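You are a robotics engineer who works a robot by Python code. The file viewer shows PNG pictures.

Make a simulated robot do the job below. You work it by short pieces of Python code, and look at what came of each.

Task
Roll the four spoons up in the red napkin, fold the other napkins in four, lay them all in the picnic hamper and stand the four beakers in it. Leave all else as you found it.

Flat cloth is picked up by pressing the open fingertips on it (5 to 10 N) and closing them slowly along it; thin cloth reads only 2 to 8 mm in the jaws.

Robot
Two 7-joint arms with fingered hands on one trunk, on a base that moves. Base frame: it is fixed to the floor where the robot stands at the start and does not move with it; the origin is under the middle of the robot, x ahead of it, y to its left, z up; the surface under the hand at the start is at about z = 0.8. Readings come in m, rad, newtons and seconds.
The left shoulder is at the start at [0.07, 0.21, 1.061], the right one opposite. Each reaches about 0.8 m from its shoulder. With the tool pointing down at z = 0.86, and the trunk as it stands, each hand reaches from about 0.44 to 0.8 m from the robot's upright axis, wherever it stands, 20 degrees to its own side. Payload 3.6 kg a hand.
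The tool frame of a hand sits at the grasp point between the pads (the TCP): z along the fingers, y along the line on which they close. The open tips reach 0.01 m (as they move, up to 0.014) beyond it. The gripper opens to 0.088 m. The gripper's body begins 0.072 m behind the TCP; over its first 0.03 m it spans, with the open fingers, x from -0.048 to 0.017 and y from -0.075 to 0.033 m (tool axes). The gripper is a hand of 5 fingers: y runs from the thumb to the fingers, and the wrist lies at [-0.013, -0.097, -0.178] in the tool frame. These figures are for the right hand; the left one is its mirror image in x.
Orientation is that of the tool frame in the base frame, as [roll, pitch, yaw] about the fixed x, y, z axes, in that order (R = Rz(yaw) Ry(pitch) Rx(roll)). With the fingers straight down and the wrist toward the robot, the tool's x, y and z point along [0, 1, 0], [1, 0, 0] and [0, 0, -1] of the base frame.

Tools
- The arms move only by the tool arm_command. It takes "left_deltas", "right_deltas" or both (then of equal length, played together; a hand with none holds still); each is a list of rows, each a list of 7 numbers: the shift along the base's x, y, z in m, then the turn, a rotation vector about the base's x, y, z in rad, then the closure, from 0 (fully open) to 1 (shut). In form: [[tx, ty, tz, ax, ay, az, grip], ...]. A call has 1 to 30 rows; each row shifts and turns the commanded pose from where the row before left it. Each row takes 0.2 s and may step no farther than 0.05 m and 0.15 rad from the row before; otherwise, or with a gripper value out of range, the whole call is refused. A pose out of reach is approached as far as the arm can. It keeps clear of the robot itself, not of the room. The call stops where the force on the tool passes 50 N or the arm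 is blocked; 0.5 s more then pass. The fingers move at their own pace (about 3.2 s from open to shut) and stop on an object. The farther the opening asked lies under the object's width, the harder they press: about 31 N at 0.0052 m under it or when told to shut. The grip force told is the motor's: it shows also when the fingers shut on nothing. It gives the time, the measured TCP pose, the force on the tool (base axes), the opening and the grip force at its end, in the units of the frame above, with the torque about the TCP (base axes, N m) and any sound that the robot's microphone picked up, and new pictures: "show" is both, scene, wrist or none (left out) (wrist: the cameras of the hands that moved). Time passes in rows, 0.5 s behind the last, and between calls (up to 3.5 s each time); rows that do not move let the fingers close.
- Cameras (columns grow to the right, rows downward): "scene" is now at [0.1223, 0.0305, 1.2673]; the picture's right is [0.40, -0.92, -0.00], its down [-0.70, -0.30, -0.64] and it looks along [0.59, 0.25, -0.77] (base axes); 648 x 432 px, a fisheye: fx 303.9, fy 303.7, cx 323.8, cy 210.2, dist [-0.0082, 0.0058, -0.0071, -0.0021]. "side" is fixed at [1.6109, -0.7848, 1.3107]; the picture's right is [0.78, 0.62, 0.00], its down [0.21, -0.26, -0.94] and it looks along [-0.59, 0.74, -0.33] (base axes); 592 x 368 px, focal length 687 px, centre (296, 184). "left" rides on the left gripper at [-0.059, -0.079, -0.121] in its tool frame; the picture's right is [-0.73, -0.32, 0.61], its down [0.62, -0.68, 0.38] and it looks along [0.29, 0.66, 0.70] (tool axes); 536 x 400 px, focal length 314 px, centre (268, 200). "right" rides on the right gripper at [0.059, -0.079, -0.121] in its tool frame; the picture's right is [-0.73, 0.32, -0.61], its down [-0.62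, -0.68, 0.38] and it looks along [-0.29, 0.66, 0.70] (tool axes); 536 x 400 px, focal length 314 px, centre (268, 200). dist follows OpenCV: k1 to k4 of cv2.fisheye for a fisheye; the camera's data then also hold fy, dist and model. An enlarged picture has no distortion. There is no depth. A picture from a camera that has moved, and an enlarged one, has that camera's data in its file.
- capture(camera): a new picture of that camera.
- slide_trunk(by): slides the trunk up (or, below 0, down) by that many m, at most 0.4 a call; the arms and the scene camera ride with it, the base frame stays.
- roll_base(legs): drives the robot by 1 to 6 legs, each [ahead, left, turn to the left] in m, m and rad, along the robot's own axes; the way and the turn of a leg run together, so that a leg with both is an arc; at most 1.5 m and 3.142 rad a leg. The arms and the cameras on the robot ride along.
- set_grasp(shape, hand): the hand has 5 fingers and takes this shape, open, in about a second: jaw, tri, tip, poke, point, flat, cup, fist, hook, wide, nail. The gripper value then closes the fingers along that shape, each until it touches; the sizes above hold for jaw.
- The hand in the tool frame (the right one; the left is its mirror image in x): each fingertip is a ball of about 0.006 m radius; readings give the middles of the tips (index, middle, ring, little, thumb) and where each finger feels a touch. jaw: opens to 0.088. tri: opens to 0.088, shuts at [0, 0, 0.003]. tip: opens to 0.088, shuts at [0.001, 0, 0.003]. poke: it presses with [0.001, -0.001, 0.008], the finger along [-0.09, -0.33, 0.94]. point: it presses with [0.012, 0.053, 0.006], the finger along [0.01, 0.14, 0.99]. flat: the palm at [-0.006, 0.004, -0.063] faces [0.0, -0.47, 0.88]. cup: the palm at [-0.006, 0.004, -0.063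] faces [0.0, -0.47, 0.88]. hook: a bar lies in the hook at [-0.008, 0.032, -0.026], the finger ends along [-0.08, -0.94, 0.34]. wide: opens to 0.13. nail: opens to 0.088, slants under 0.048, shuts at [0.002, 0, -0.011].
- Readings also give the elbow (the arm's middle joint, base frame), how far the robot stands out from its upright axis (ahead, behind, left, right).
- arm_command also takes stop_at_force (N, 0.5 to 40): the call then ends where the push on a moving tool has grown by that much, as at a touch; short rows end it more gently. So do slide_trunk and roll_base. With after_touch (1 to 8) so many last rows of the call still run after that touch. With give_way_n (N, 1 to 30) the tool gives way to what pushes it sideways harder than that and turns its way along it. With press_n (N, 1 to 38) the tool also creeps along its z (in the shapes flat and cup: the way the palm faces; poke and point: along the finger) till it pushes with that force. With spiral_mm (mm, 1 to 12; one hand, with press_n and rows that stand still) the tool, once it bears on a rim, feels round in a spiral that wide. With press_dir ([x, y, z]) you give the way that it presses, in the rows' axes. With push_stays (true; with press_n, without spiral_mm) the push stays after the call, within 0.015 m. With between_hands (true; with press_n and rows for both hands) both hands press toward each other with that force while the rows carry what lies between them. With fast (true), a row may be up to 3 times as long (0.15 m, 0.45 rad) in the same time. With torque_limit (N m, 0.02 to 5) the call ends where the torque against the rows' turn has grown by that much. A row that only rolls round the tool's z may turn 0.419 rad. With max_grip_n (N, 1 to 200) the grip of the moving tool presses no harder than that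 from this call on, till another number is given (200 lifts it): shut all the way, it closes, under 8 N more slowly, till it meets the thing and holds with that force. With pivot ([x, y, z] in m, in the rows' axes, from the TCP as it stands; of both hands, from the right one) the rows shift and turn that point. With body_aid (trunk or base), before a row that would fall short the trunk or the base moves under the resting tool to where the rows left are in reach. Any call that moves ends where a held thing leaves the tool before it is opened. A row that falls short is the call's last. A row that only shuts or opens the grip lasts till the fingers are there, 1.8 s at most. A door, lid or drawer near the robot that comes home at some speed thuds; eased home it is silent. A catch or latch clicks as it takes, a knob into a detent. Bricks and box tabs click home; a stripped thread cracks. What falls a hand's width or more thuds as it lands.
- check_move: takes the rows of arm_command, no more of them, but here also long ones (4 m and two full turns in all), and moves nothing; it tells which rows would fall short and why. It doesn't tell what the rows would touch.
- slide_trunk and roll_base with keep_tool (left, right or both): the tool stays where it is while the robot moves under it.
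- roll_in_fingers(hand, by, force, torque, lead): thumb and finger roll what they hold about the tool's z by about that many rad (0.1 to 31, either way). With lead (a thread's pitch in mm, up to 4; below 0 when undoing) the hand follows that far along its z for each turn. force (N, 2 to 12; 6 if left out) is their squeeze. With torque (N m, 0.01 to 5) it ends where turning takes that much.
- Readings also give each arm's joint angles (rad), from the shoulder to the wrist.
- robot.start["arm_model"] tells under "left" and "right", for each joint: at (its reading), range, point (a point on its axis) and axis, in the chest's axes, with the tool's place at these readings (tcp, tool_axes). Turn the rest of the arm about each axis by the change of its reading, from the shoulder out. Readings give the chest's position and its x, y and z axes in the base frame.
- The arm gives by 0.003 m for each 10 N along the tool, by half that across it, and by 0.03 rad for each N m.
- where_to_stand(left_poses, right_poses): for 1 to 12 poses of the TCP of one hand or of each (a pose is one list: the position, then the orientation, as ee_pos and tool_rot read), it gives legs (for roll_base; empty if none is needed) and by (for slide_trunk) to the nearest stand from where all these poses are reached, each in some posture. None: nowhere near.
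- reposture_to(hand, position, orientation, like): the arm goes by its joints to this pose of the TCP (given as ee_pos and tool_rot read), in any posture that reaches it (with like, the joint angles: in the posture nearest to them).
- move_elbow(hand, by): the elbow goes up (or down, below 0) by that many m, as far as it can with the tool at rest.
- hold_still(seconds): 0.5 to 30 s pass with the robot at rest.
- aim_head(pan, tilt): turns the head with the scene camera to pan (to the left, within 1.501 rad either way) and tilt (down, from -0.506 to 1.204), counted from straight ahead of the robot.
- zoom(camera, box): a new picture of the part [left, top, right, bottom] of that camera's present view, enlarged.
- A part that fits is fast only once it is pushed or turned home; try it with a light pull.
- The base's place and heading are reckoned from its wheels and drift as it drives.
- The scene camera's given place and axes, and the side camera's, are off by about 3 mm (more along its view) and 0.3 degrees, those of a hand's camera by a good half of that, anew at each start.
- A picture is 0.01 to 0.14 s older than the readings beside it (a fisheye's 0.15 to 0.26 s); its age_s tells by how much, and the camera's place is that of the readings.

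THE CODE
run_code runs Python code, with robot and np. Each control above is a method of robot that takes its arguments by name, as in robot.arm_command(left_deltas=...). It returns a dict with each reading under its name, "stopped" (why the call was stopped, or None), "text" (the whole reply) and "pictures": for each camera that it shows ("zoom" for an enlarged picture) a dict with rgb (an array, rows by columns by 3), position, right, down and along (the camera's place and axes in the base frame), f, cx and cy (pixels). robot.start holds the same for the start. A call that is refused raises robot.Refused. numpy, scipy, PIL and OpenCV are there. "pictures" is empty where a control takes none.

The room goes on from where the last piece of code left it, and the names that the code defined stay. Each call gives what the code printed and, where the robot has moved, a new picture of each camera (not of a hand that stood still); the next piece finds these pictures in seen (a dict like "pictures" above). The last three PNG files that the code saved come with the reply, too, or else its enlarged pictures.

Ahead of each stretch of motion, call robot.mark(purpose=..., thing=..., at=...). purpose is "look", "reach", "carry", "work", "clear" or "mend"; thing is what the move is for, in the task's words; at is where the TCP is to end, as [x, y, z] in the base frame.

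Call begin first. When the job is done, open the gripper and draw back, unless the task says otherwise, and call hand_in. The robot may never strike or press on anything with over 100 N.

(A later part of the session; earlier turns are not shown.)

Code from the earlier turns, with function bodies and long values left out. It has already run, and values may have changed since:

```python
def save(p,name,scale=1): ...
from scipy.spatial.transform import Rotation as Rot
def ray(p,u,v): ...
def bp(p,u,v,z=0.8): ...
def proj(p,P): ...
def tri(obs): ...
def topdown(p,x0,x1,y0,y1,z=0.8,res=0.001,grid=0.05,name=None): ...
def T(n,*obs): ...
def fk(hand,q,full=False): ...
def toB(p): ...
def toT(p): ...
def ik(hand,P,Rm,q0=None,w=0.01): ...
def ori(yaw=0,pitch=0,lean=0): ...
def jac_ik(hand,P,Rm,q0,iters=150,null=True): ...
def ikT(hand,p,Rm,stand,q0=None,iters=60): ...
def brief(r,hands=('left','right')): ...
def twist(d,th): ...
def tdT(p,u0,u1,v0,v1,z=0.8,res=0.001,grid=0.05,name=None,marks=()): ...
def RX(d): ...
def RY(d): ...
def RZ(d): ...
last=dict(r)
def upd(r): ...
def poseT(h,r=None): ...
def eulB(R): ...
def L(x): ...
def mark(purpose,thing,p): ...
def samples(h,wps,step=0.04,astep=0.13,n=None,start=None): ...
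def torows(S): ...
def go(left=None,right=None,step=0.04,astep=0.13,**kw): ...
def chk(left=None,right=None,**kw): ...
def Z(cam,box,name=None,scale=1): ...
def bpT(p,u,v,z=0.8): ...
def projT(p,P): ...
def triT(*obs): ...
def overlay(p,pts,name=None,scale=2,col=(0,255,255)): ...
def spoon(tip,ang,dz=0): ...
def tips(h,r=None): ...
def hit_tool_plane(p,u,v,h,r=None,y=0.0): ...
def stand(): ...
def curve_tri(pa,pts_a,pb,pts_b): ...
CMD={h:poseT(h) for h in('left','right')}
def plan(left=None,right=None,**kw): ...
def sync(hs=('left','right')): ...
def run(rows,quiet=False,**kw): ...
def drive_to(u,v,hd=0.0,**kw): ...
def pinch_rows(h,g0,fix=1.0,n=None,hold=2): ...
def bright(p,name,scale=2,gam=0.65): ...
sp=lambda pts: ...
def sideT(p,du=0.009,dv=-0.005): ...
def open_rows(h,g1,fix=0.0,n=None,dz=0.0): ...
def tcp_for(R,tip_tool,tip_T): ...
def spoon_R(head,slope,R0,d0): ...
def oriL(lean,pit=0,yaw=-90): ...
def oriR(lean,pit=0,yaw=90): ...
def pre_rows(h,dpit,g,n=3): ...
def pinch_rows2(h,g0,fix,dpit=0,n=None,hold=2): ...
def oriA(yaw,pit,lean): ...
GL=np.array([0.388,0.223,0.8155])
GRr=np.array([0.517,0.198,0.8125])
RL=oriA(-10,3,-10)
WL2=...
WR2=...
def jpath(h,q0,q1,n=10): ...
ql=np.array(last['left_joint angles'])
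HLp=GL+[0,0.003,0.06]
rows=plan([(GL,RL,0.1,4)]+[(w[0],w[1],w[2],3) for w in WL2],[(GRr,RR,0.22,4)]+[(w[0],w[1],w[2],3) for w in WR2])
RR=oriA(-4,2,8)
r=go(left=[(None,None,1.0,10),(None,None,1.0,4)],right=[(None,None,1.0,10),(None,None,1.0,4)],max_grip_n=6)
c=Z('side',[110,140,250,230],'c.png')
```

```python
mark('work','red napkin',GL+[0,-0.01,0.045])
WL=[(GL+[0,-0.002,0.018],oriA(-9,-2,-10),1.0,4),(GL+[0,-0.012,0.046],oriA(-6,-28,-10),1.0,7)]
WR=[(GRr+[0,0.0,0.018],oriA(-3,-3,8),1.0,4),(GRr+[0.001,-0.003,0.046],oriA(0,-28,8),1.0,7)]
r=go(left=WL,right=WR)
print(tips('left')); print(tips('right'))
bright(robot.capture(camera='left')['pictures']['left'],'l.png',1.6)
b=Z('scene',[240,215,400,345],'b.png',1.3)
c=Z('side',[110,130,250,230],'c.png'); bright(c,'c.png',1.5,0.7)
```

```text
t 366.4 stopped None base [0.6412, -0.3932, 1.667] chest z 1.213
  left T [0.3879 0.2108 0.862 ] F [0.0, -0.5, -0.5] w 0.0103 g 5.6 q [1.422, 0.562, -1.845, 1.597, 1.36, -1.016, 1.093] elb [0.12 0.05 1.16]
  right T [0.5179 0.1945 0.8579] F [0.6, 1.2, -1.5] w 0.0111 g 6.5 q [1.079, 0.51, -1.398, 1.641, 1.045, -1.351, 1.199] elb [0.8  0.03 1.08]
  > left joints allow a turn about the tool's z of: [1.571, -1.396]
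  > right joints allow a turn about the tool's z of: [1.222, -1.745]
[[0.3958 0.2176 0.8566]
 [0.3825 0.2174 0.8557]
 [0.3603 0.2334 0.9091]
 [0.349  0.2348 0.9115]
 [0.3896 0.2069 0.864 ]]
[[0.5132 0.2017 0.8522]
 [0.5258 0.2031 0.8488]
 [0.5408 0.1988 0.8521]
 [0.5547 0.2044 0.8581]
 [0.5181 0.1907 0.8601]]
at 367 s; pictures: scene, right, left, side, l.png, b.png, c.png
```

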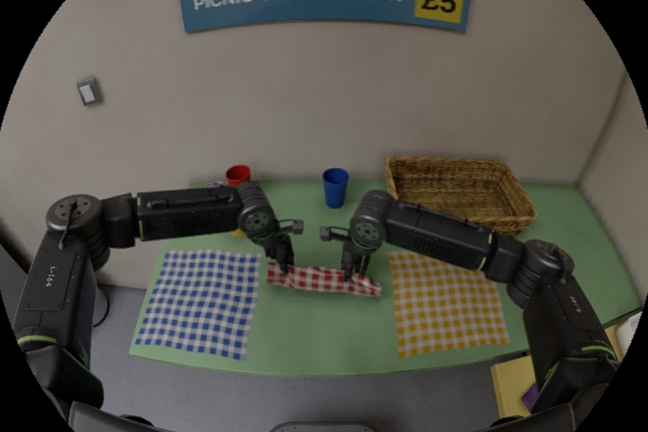

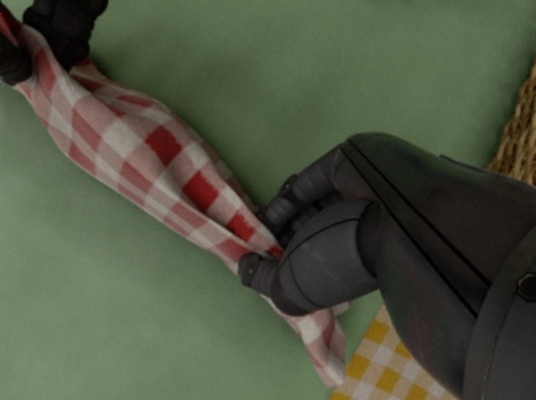

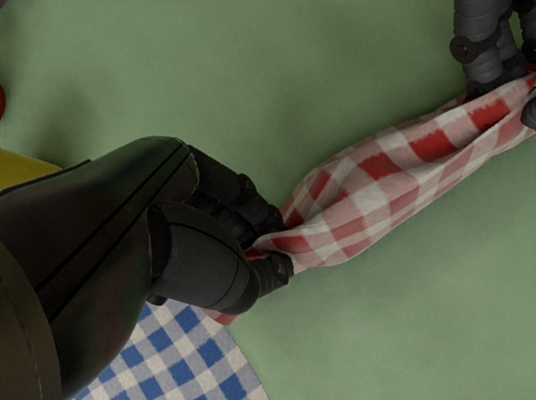

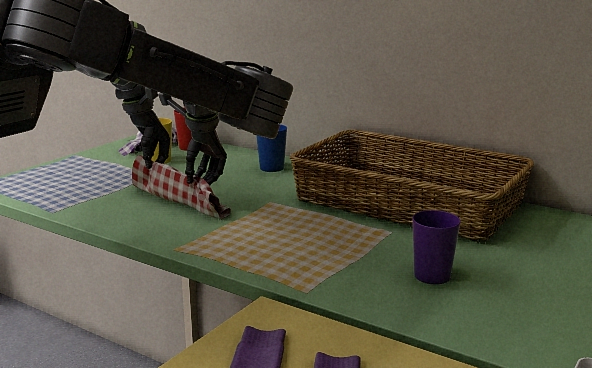

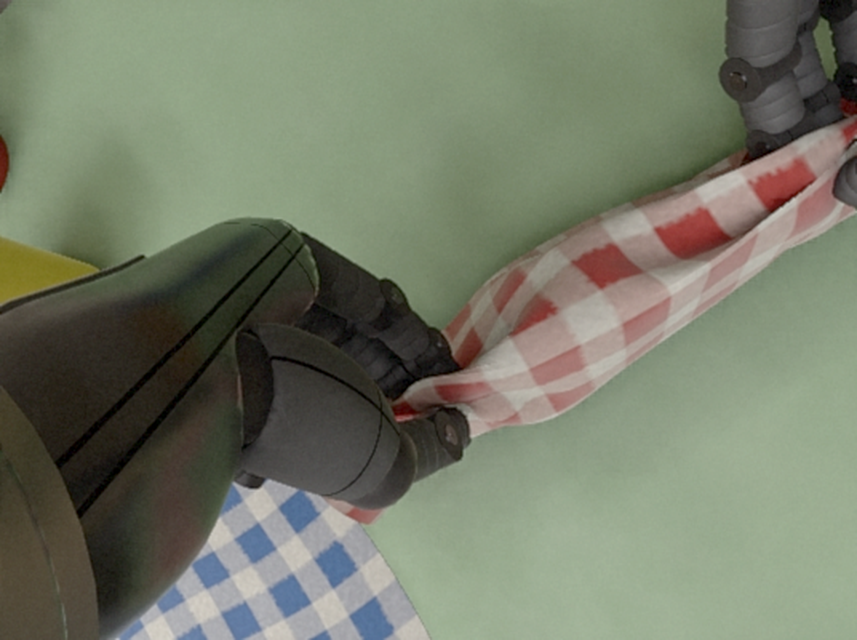

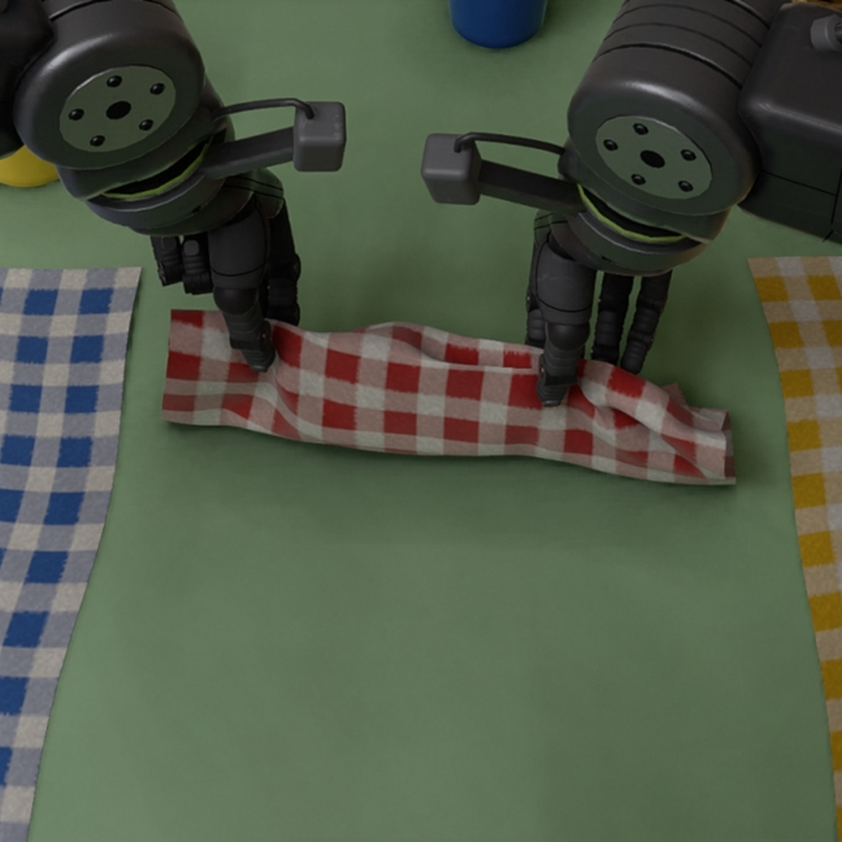

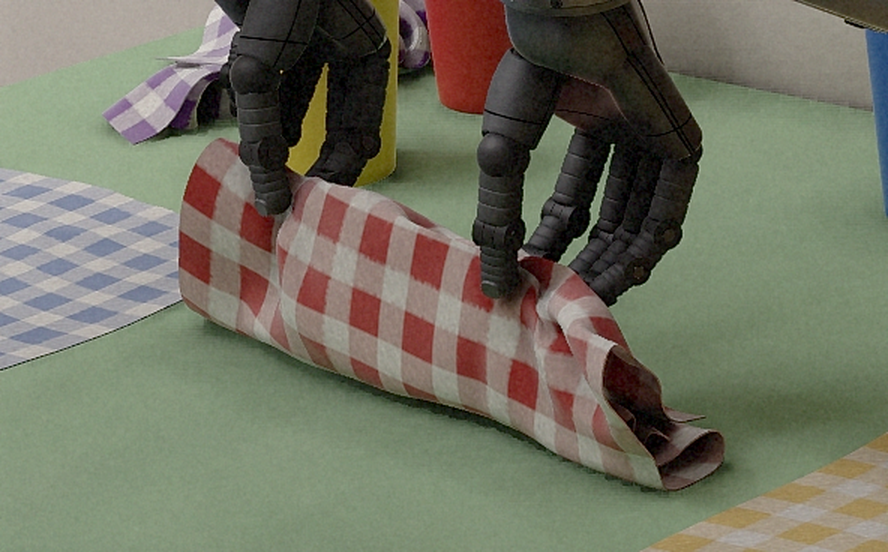

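```python
c2=Z('side',[185,172,240,225],'c2.png'); bright(c2,'c2.png',1.5,0.55)
a2=Z('right',[0,20,260,260],'a2.png'); bright(a2,'a2.png',1.6,0.6)
l2=Z('left',[240,50,536,300],'l2.png'); bright(l2,'l2.png',1.6,0.7)
```

```text
at 367 s; pictures: c2.png, a2.png, l2.png
```

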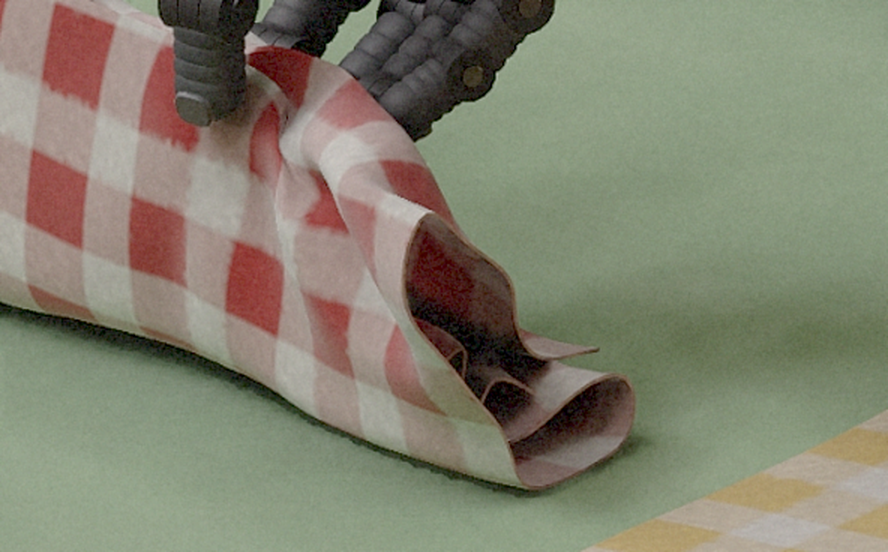

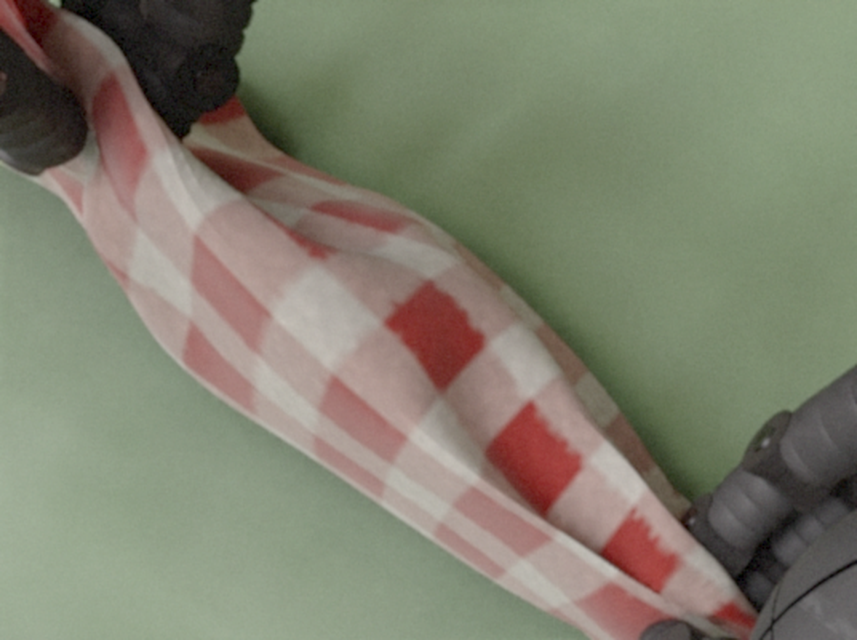

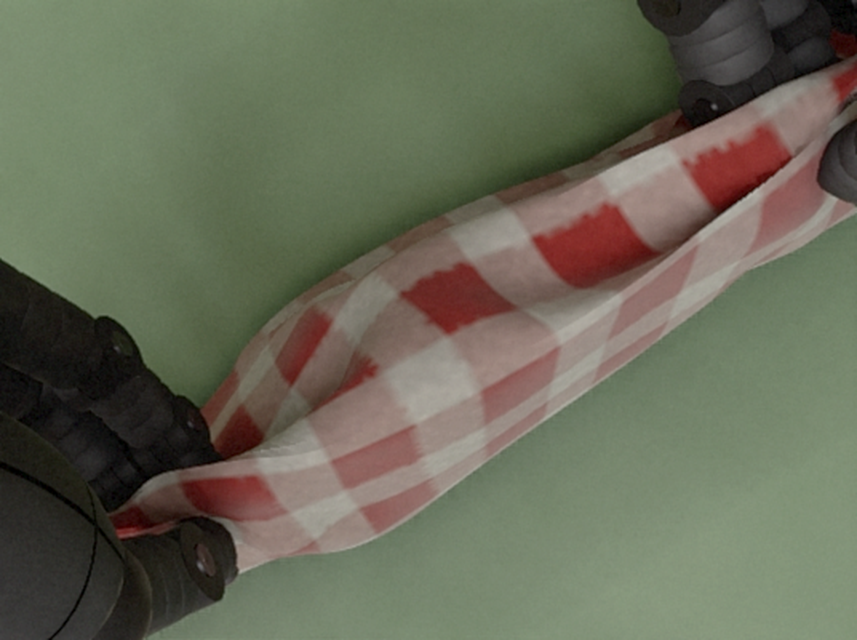

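```python
mark('mend','red napkin',[0.388,0.236,0.842])
WL=[([0.388,0.224,0.856],oriA(-7,-30,-10),1.0,3),([0.388,0.236,0.843],oriA(-8,-32,-10),1.0,3)]
WR=[([0.519,0.208,0.850],oriA(-1,-30,8),1.0,3),([0.521,0.221,0.834],oriA(-2,-32,8),1.0,3)]
r=go(left=WL,right=WR)
pl,Rl=CMD['left']; pr,Rr=CMD['right']
mark('clear','red napkin',pl+[0,0.02,0.045])
r=go(left=[(pl+[0,0.004,0.004],None,0.7,4),(pl+[0,0.016,0.016],None,0.45,4),(pl+[-0.01,0.025,0.05],oriA(-8,-12,-10),0.4,4)],
     right=[(pr+[0,0.004,0.004],None,0.7,4),(pr+[0,0.016,0.016],None,0.45,4),(pr+[0.015,0.025,0.052],oriA(2,-12,8),0.4,4)])
b=Z('scene',[240,215,400,345],'b.png',1.3)
c=Z('side',[110,130,250,230],'c.png'); bright(c,'c.png',1.5,0.7)
```

```text
t 368.6 stopped None base [0.6412, -0.3932, 1.667] chest z 1.2123
  left T [0.388  0.2355 0.8435] F [0.3, -1.4, -0.4] w 0.0073 g 5.6 q [1.375, 0.468, -1.819, 1.36, 1.496, -1.038, 0.881] elb [0.15 0.06 1.15]
  right T [0.5209 0.2212 0.8334] F [0.2, 1.2, -1.4] w 0.0111 g 6.3 q [1.204, 0.442, -1.593, 1.415, 1.236, -1.201, 1.136] elb [0.78 0.05 1.11]
  > left joints allow a turn about the tool's z of: [1.222, -1.222]
  > right joints allow a turn about the tool's z of: [1.047, -1.571]
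t 371.9 stopped None base [0.6412, -0.3932, 1.667] chest z 1.2128
  left T [0.3785 0.2608 0.8928] F [0.4, -1.0, 0.0] w 0.0524 g 0.1 q [1.473, 0.627, -1.847, 1.663, 1.11, -0.885, 1.173] elb [0.1  0.04 1.18]
  right T [0.5358 0.2463 0.8852] F [0.1, 0.4, -1.6] w 0.0529 g 0.1 q [1.265, 0.588, -1.595, 1.709, 0.913, -1.133, 1.285] elb [0.83 0.04 1.13]
  > left joints allow a turn about the tool's z of: [1.745, -1.571]
  > right joints allow a turn about the tool's z of: [1.571, -1.92]
at 372 s; pictures: scene, right, left, side, b.png, c.png
```

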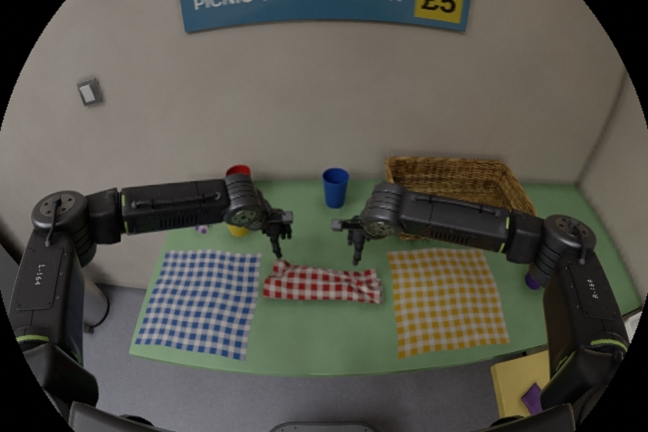

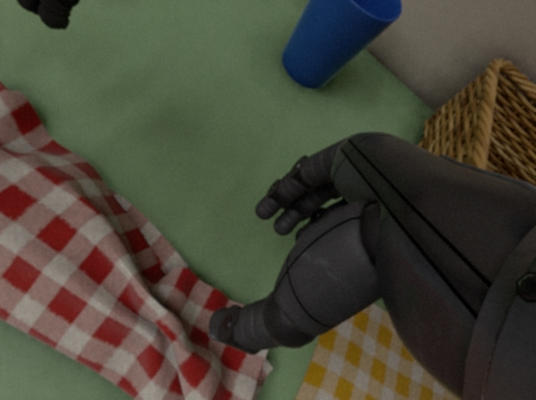

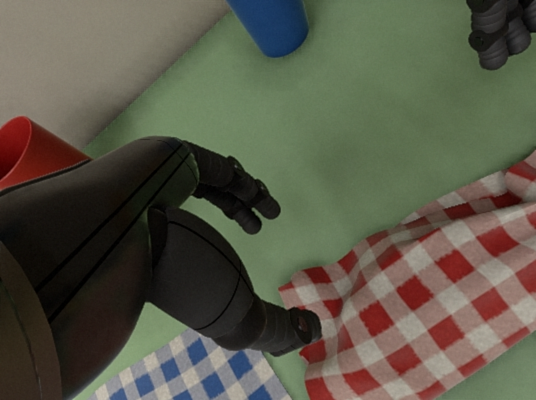

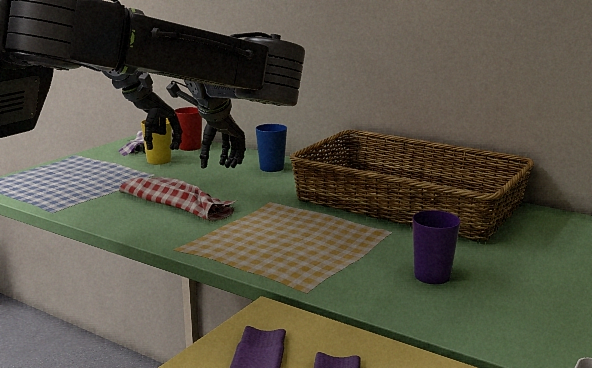

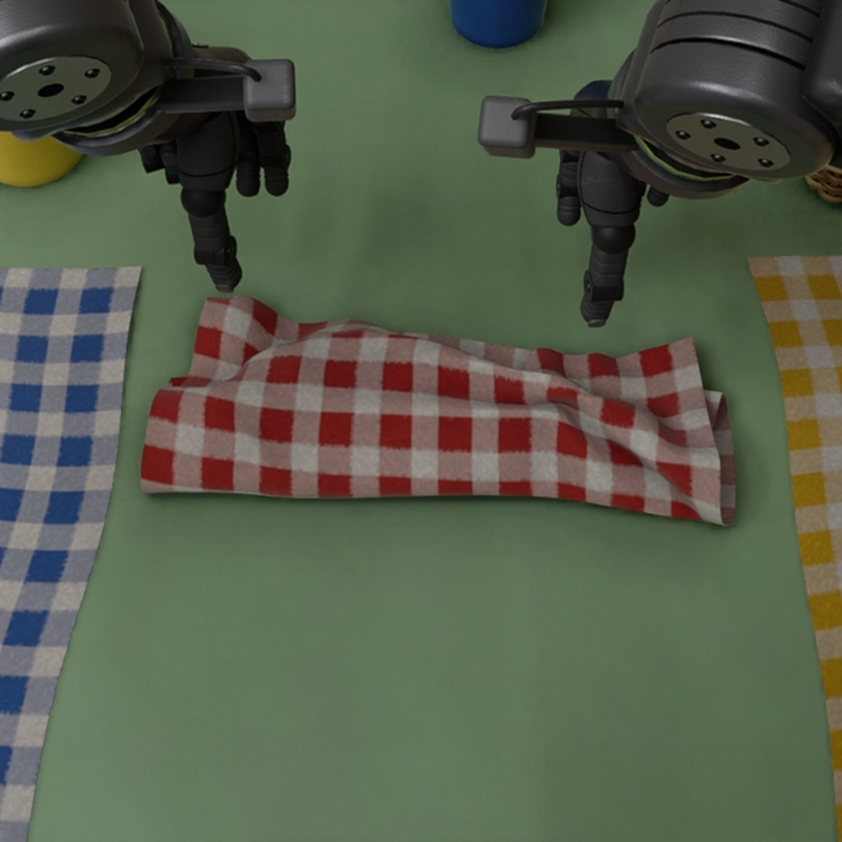

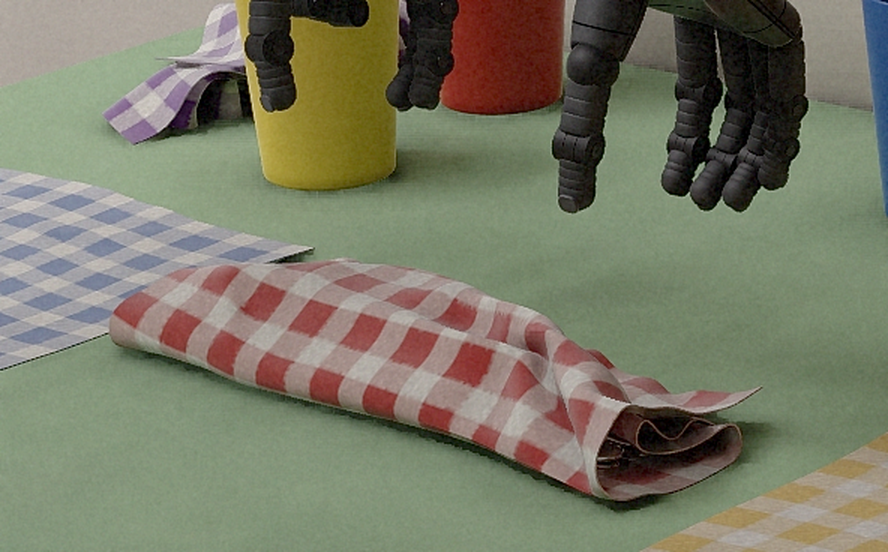

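```python
c2=Z('side',[198,190,244,226],'c2.png'); bright(c2,'c2.png',1.6,0.45)
t1=tdT(b,0.30,0.63,0.11,0.31,z=0.812,res=0.0004,name='td.png')
```

```text
at 372 s; pictures: c2.png, td.png
```

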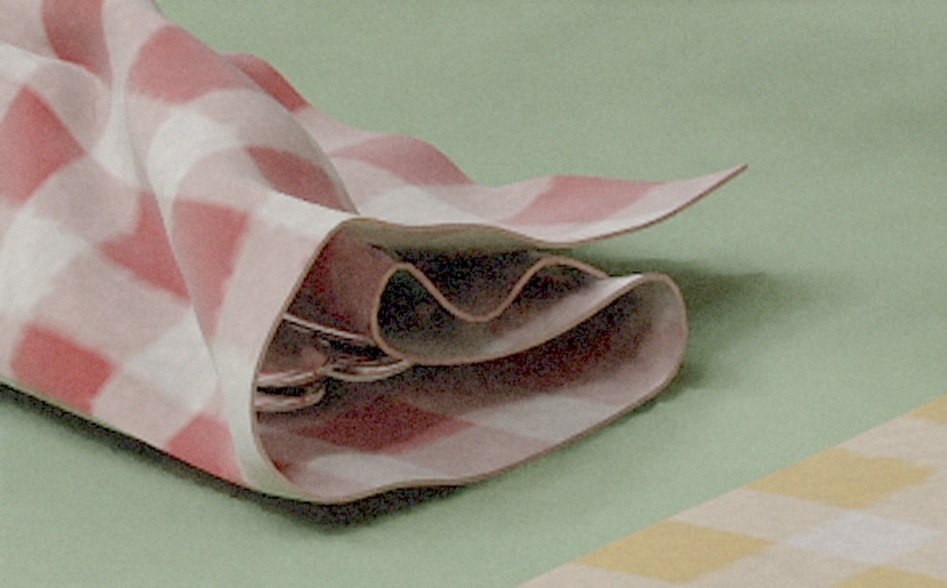

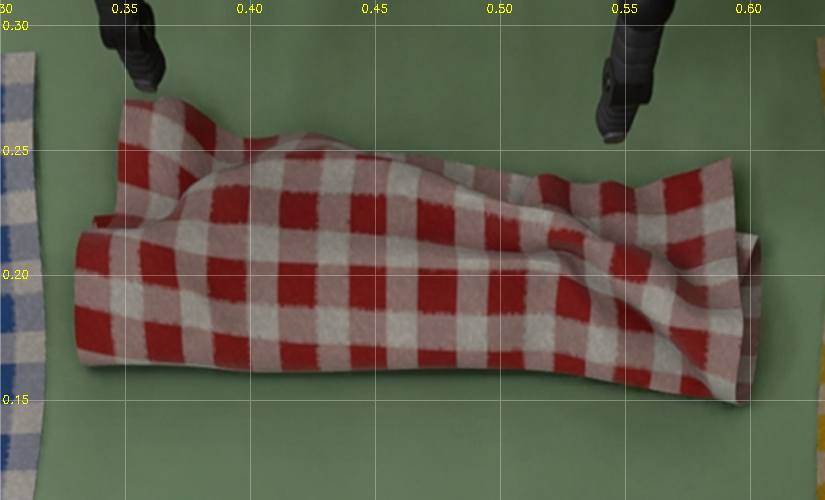

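```python
l=robot.capture(camera='left')['pictures']['left']; a=robot.capture(camera='right')['pictures']['right']
l2=Z('left',[260,220,420,360],'l2.png'); bright(l2,'l2.png',1.5,0.7)
a2=Z('right',[130,240,310,400],'a2.png'); bright(a2,'a2.png',1.5,0.7)
b2=Z('scene',[258,250,318,300],'b2.png'); bright(b2,'b2.png',1.2,0.7)
print('Lcorner',triT((b,207/1.3,298/1.3),(l,280,288)))
print('Rcorner',triT((b,693/1.3,338/1.3),(sideT(c2),746/1.6,167/1.6)))
```

```text
Lcorner (array([0.3476, 0.2787, 0.7991]), array([0.0004, 0.0004]))
Rcorner (array([0.5925, 0.2455, 0.8159]), array([0.0014, 0.0014]))
at 372 s; pictures: l2.png, a2.png, b2.png
```

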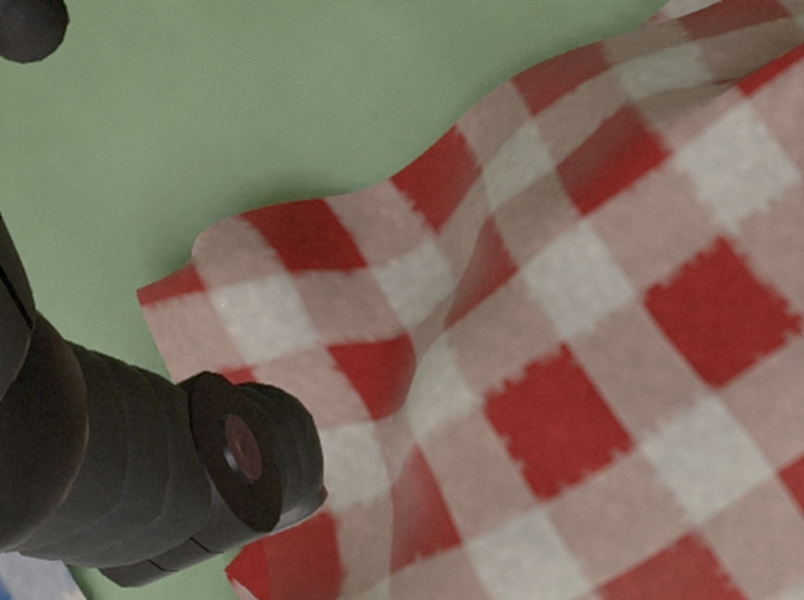

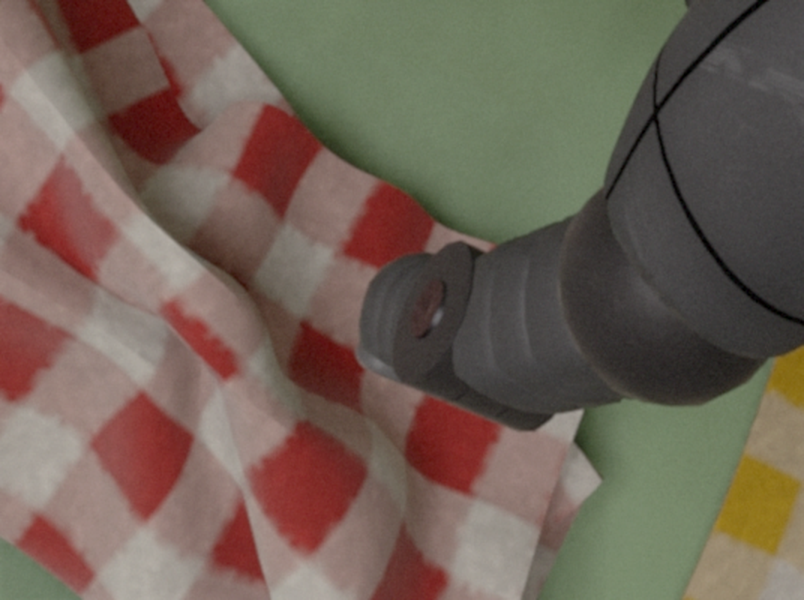

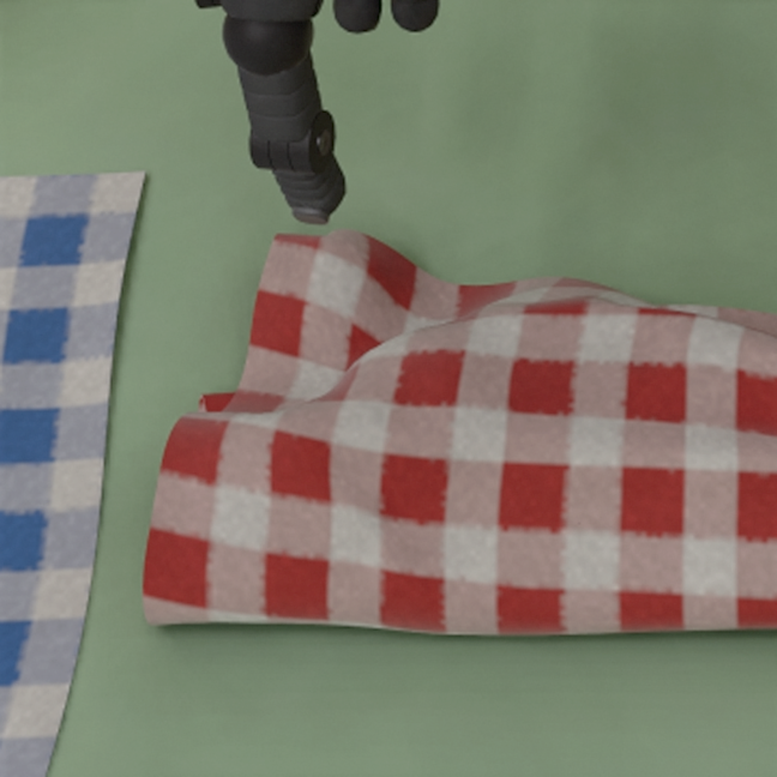

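```python
print(triT((l2,215/1.5,222/1.5),(b2,345/1.2,231/1.2)), triT((a2,270/1.5,103/1.5),(b,548/1.3,349/1.3)), triT((a2,385/1.5,182/1.5),(b,600/1.3,352/1.3)))
PL=np.array([0.366,0.261,0.8118]); RL=ori(-3,-8); PR=np.array([0.570,0.237,0.8155]); RR=ori(3,-15)
mark('mend','red napkin',PL)
r=go(left=[(PL+[0,0.003,0.025],RL,0.6,5),(PL,RL,0.6,3),(PL+[0,-0.005,-0.0015],None,1.0,7),(None,None,1.0,2)],
     right=[(PR+[0,0.003,0.025],RR,0.6,5),(PR,RR,0.6,3),(PR+[0,-0.008,-0.002],None,1.0,7),(None,None,1.0,2)],max_grip_n=8)
l2=Z('left',[220,190,400,360],'l2.png'); bright(l2,'l2.png',1.3,0.6)
a2=Z('right',[140,190,320,360],'a2.png'); bright(a2,'a2.png',1.3,0.6)
c=Z('side',[110,140,250,230],'c.png'); bright(c,'c.png',1.5,0.7)
```

```text
(array([0.3653, 0.2807, 0.7984]), array([0.0006, 0.0006])) (array([0.5179, 0.2404, 0.8115]), array([0.0026, 0.0026])) (array([0.5442, 0.2416, 0.8058]), array([0.0025, 0.0025]))
t 376.3 stopped None base [0.6412, -0.3932, 1.667] chest z 1.213
  left T [0.3664 0.2564 0.8107] F [1.0, -0.6, 0.4] w 0.0054 g 7.8 q [1.339, 0.527, -1.934, 1.583, 0.771, -0.939, 1.4] elb [0.13 0.05 1.14]
  right T [0.5706 0.2295 0.8129] F [0.4, 1.1, -0.8] w 0.0089 g 7.9 q [1.189, 0.576, -1.693, 1.621, 0.843, -1.101, 1.211] elb [0.82 0.04 1.11]
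  > left joints allow a turn about the tool's z of: [0.524, -1.571]
  > right joints allow a turn about the tool's z of: [1.396, -1.745]
at 376 s; pictures: scene, right, left, side, l2.png, a2.png, c.png
```

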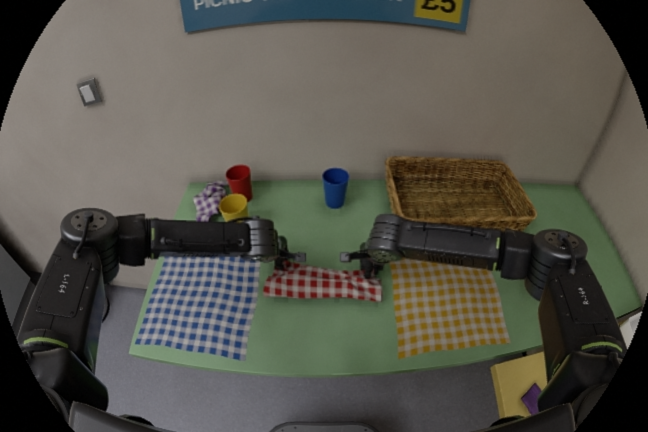

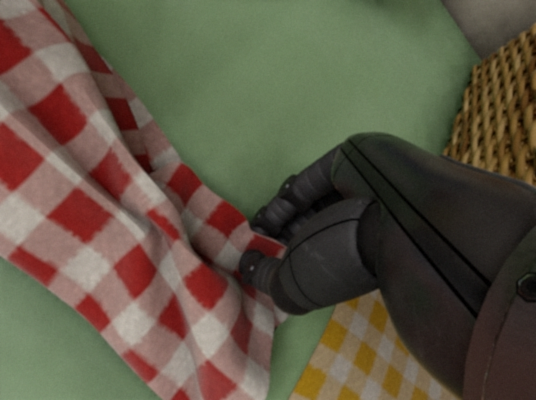

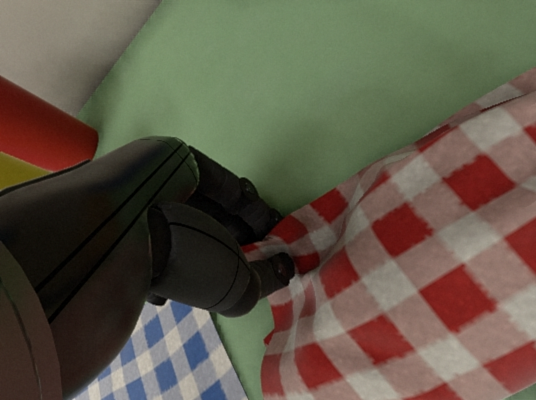

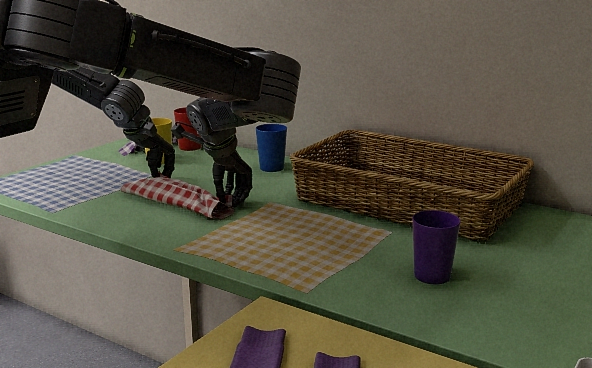

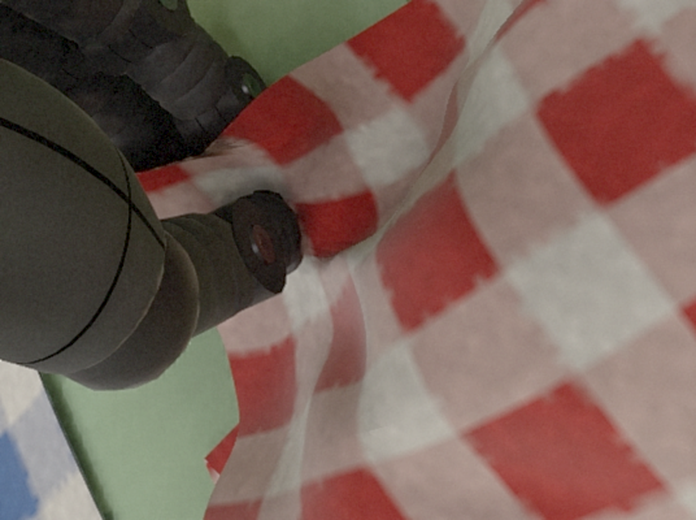

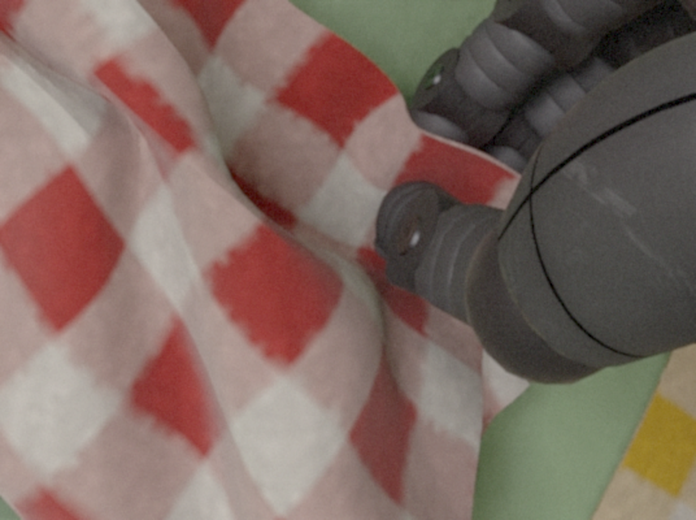

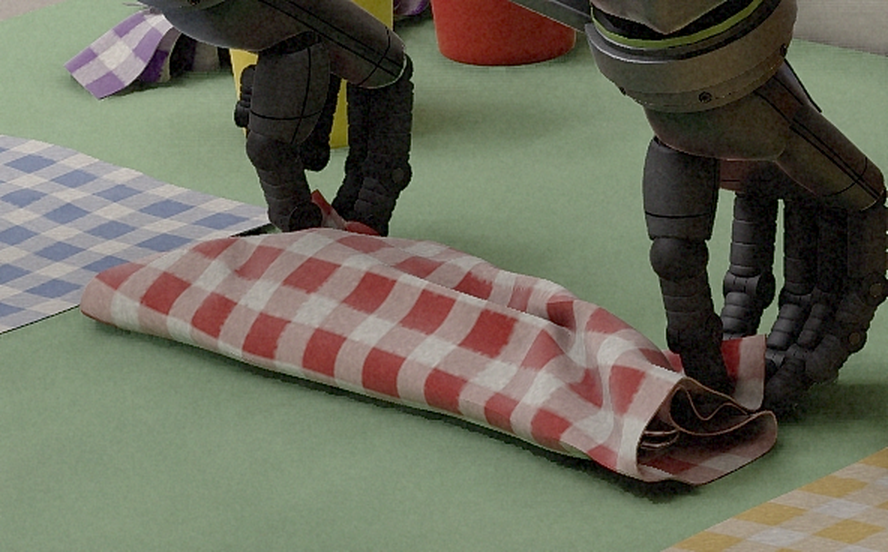

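```python
mark('mend','red napkin',[0.35,0.055,0.816])
r=go(left=[([0.362,0.245,0.85],ori(-3,-6),1.0,4),([0.358,0.215,0.882],ori(-3,0),1.0,3)],right=[([0.573,0.222,0.845],ori(3,-10),1.0,4),([0.576,0.198,0.87],ori(3,0),1.0,3)])
c=Z('side',[110,130,250,230],'c.png'); bright(c,'c.png',1.5,0.6)
```

```text
t 378.5 stopped None base [0.6412, -0.3932, 1.667] chest z 1.2115
  left T [0.3583 0.2154 0.882 ] F [1.1, -0.1, -0.4] w 0.0054 g 8.1 q [1.436, 0.698, -1.92, 1.991, 0.585, -1.14, 1.585] elb [0.08 0.03 1.17]
  right T [0.576  0.198  0.8694] F [-0.2, 0.4, -1.3] w 0.0043 g 8.1 q [1.211, 0.74, -1.707, 2.03, 0.496, -1.237, 1.485] elb [0.86 0.01 1.12]
  > left joints allow a turn about the tool's z of: [0.873, -2.094]
  > right joints allow a turn about the tool's z of: [1.92, -0.873]
at 379 s; pictures: scene, right, left, side, c.png
```

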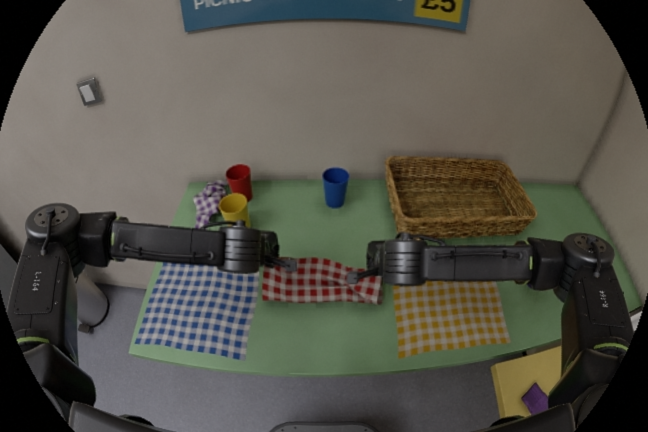

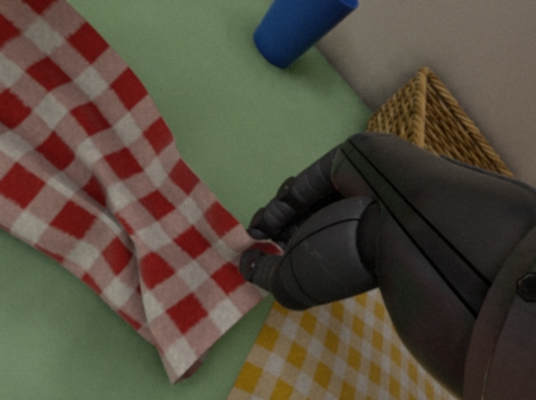

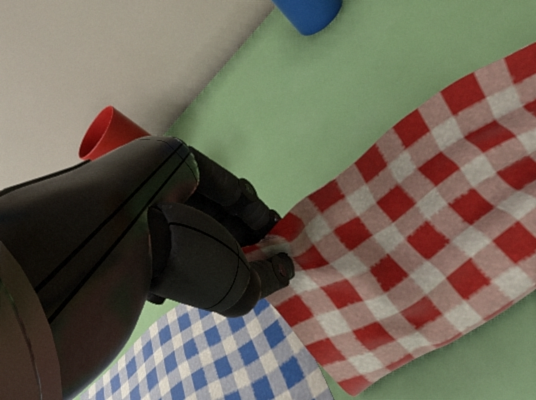

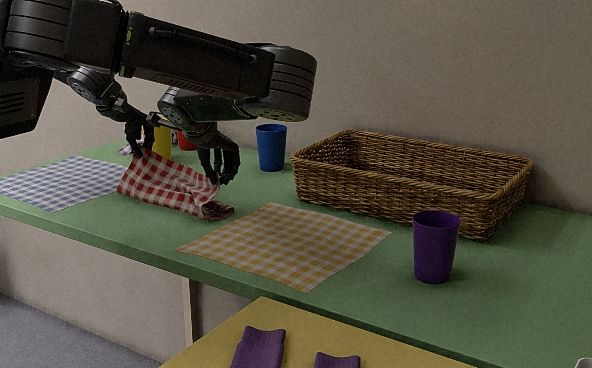

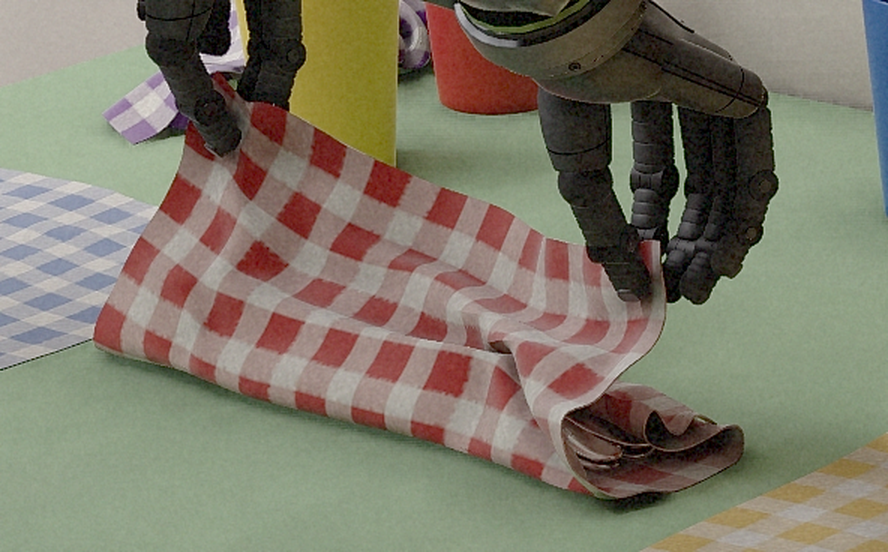

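```python
WL=[([0.352,0.16,0.898],ori(-6,2),1.0,4),([0.348,0.105,0.878],ori(-10,4),1.0,4),([0.346,0.068,0.84],ori(-12,5),1.0,4),([0.345,0.060,0.818],ori(-12,5),1.0,2)]
WR=[([0.578,0.15,0.895],ori(6,2),1.0,4),([0.579,0.098,0.876],ori(10,4),1.0,4),([0.579,0.062,0.84],ori(12,5),1.0,4),([0.579,0.054,0.818],ori(12,5),1.0,2)]
rows=plan(WL,WR); t=robot.check_move(**rows)['text']; print(t.split('\n')[0])
if t.startswith('every'):
    r=run(rows)
    b=Z('scene',[240,215,400,365],'b.png',1.3)
    c=Z('side',[60,140,250,250],'c.png'); bright(c,'c.png',1.5,0.7)
```

```text
every row is in reach
t 382.6 stopped None base [0.6412, -0.3932, 1.667] chest z 1.2116
  left T [0.3456 0.0599 0.8187] F [0.6, 0.4, 0.8] w 0.0054 g 7.6 q [1.175, 0.838, -2.155, 2.349, -0.063, -1.297, 1.803] elb [ 0.05 -0.02  1.11]
  right T [0.5792 0.0544 0.8171] F [0.0, 0.2, -0.8] w 0.0043 g 7.6 q [0.96, 0.862, -1.932, 2.349, -0.073, -1.325, 1.66] elb [ 0.89 -0.04  1.08]
  > left joints allow a turn about the tool's z of: [1.222, 0.0]
  > right joints allow a turn about the tool's z of: [0.0, -1.222]
at 383 s; pictures: scene, right, left, side, b.png, c.png
```

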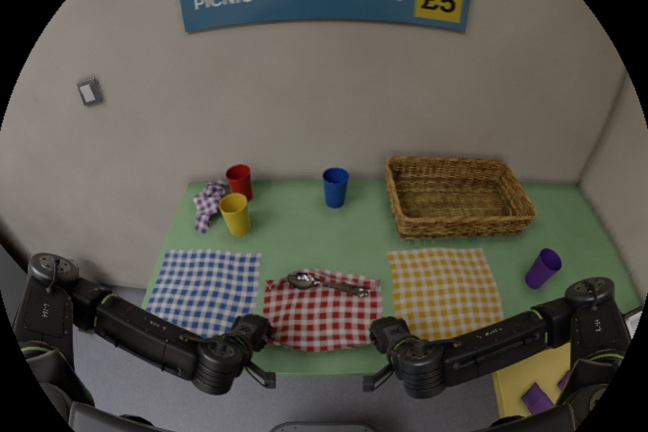

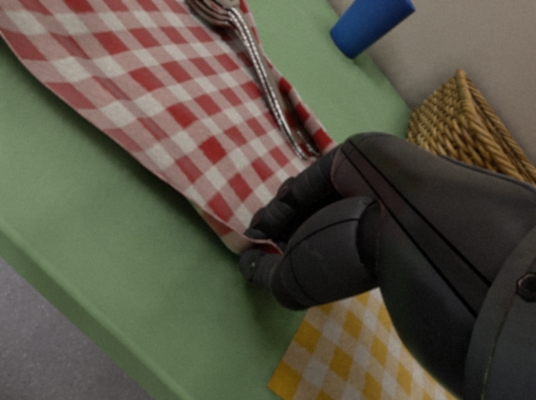

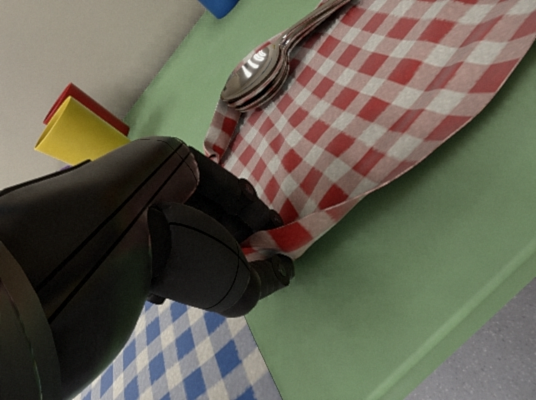

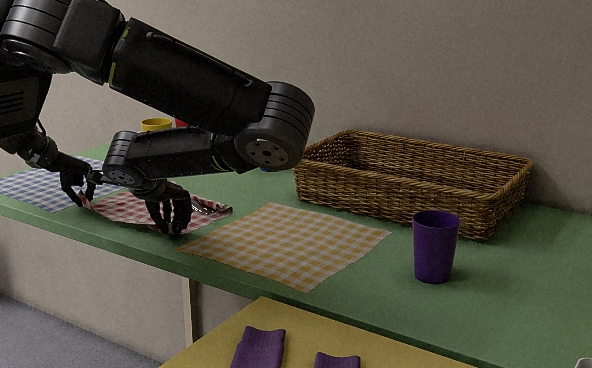

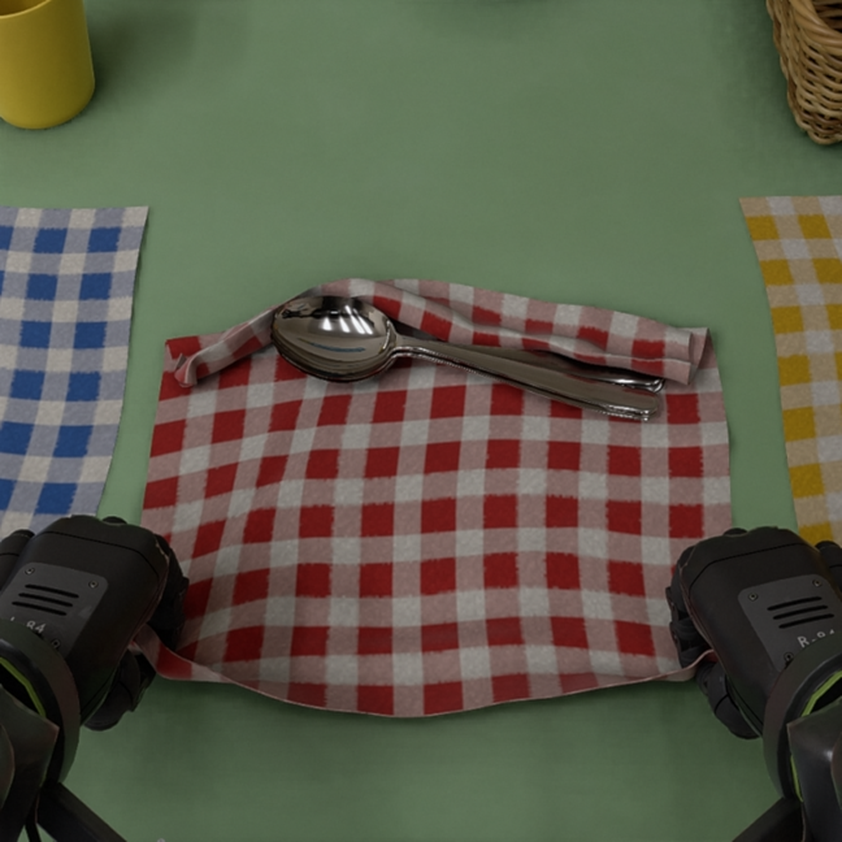

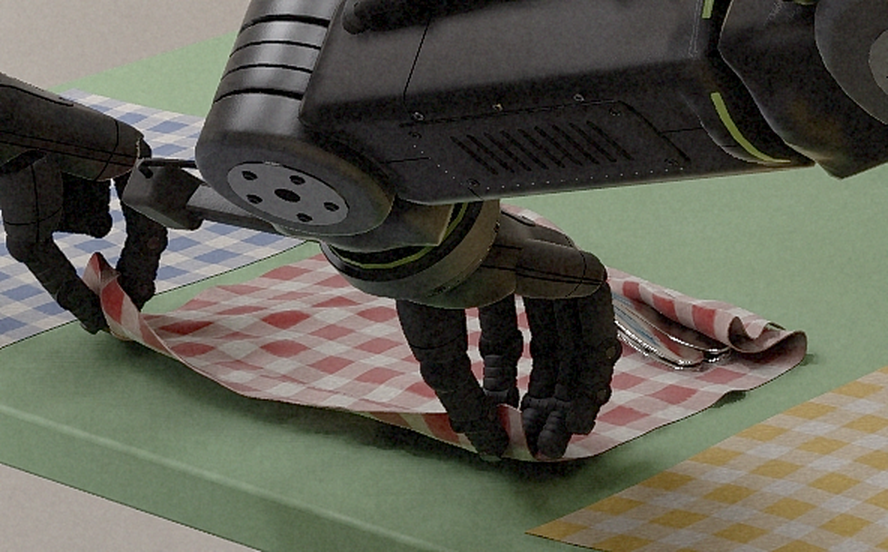

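```python
t1=tdT(b,0.29,0.64,0.0,0.29,z=0.803,res=0.0004,name='td.png')
b2=Z('scene',[262,255,392,310],'b2.png'); bright(b2,'b2.png',1.6,0.7)
l2=Z('left',[190,0,400,170],'l2.png'); bright(l2,'l2.png',1.5,0.7)
```

```text
at 383 s; pictures: td.png, b2.png, l2.png
```

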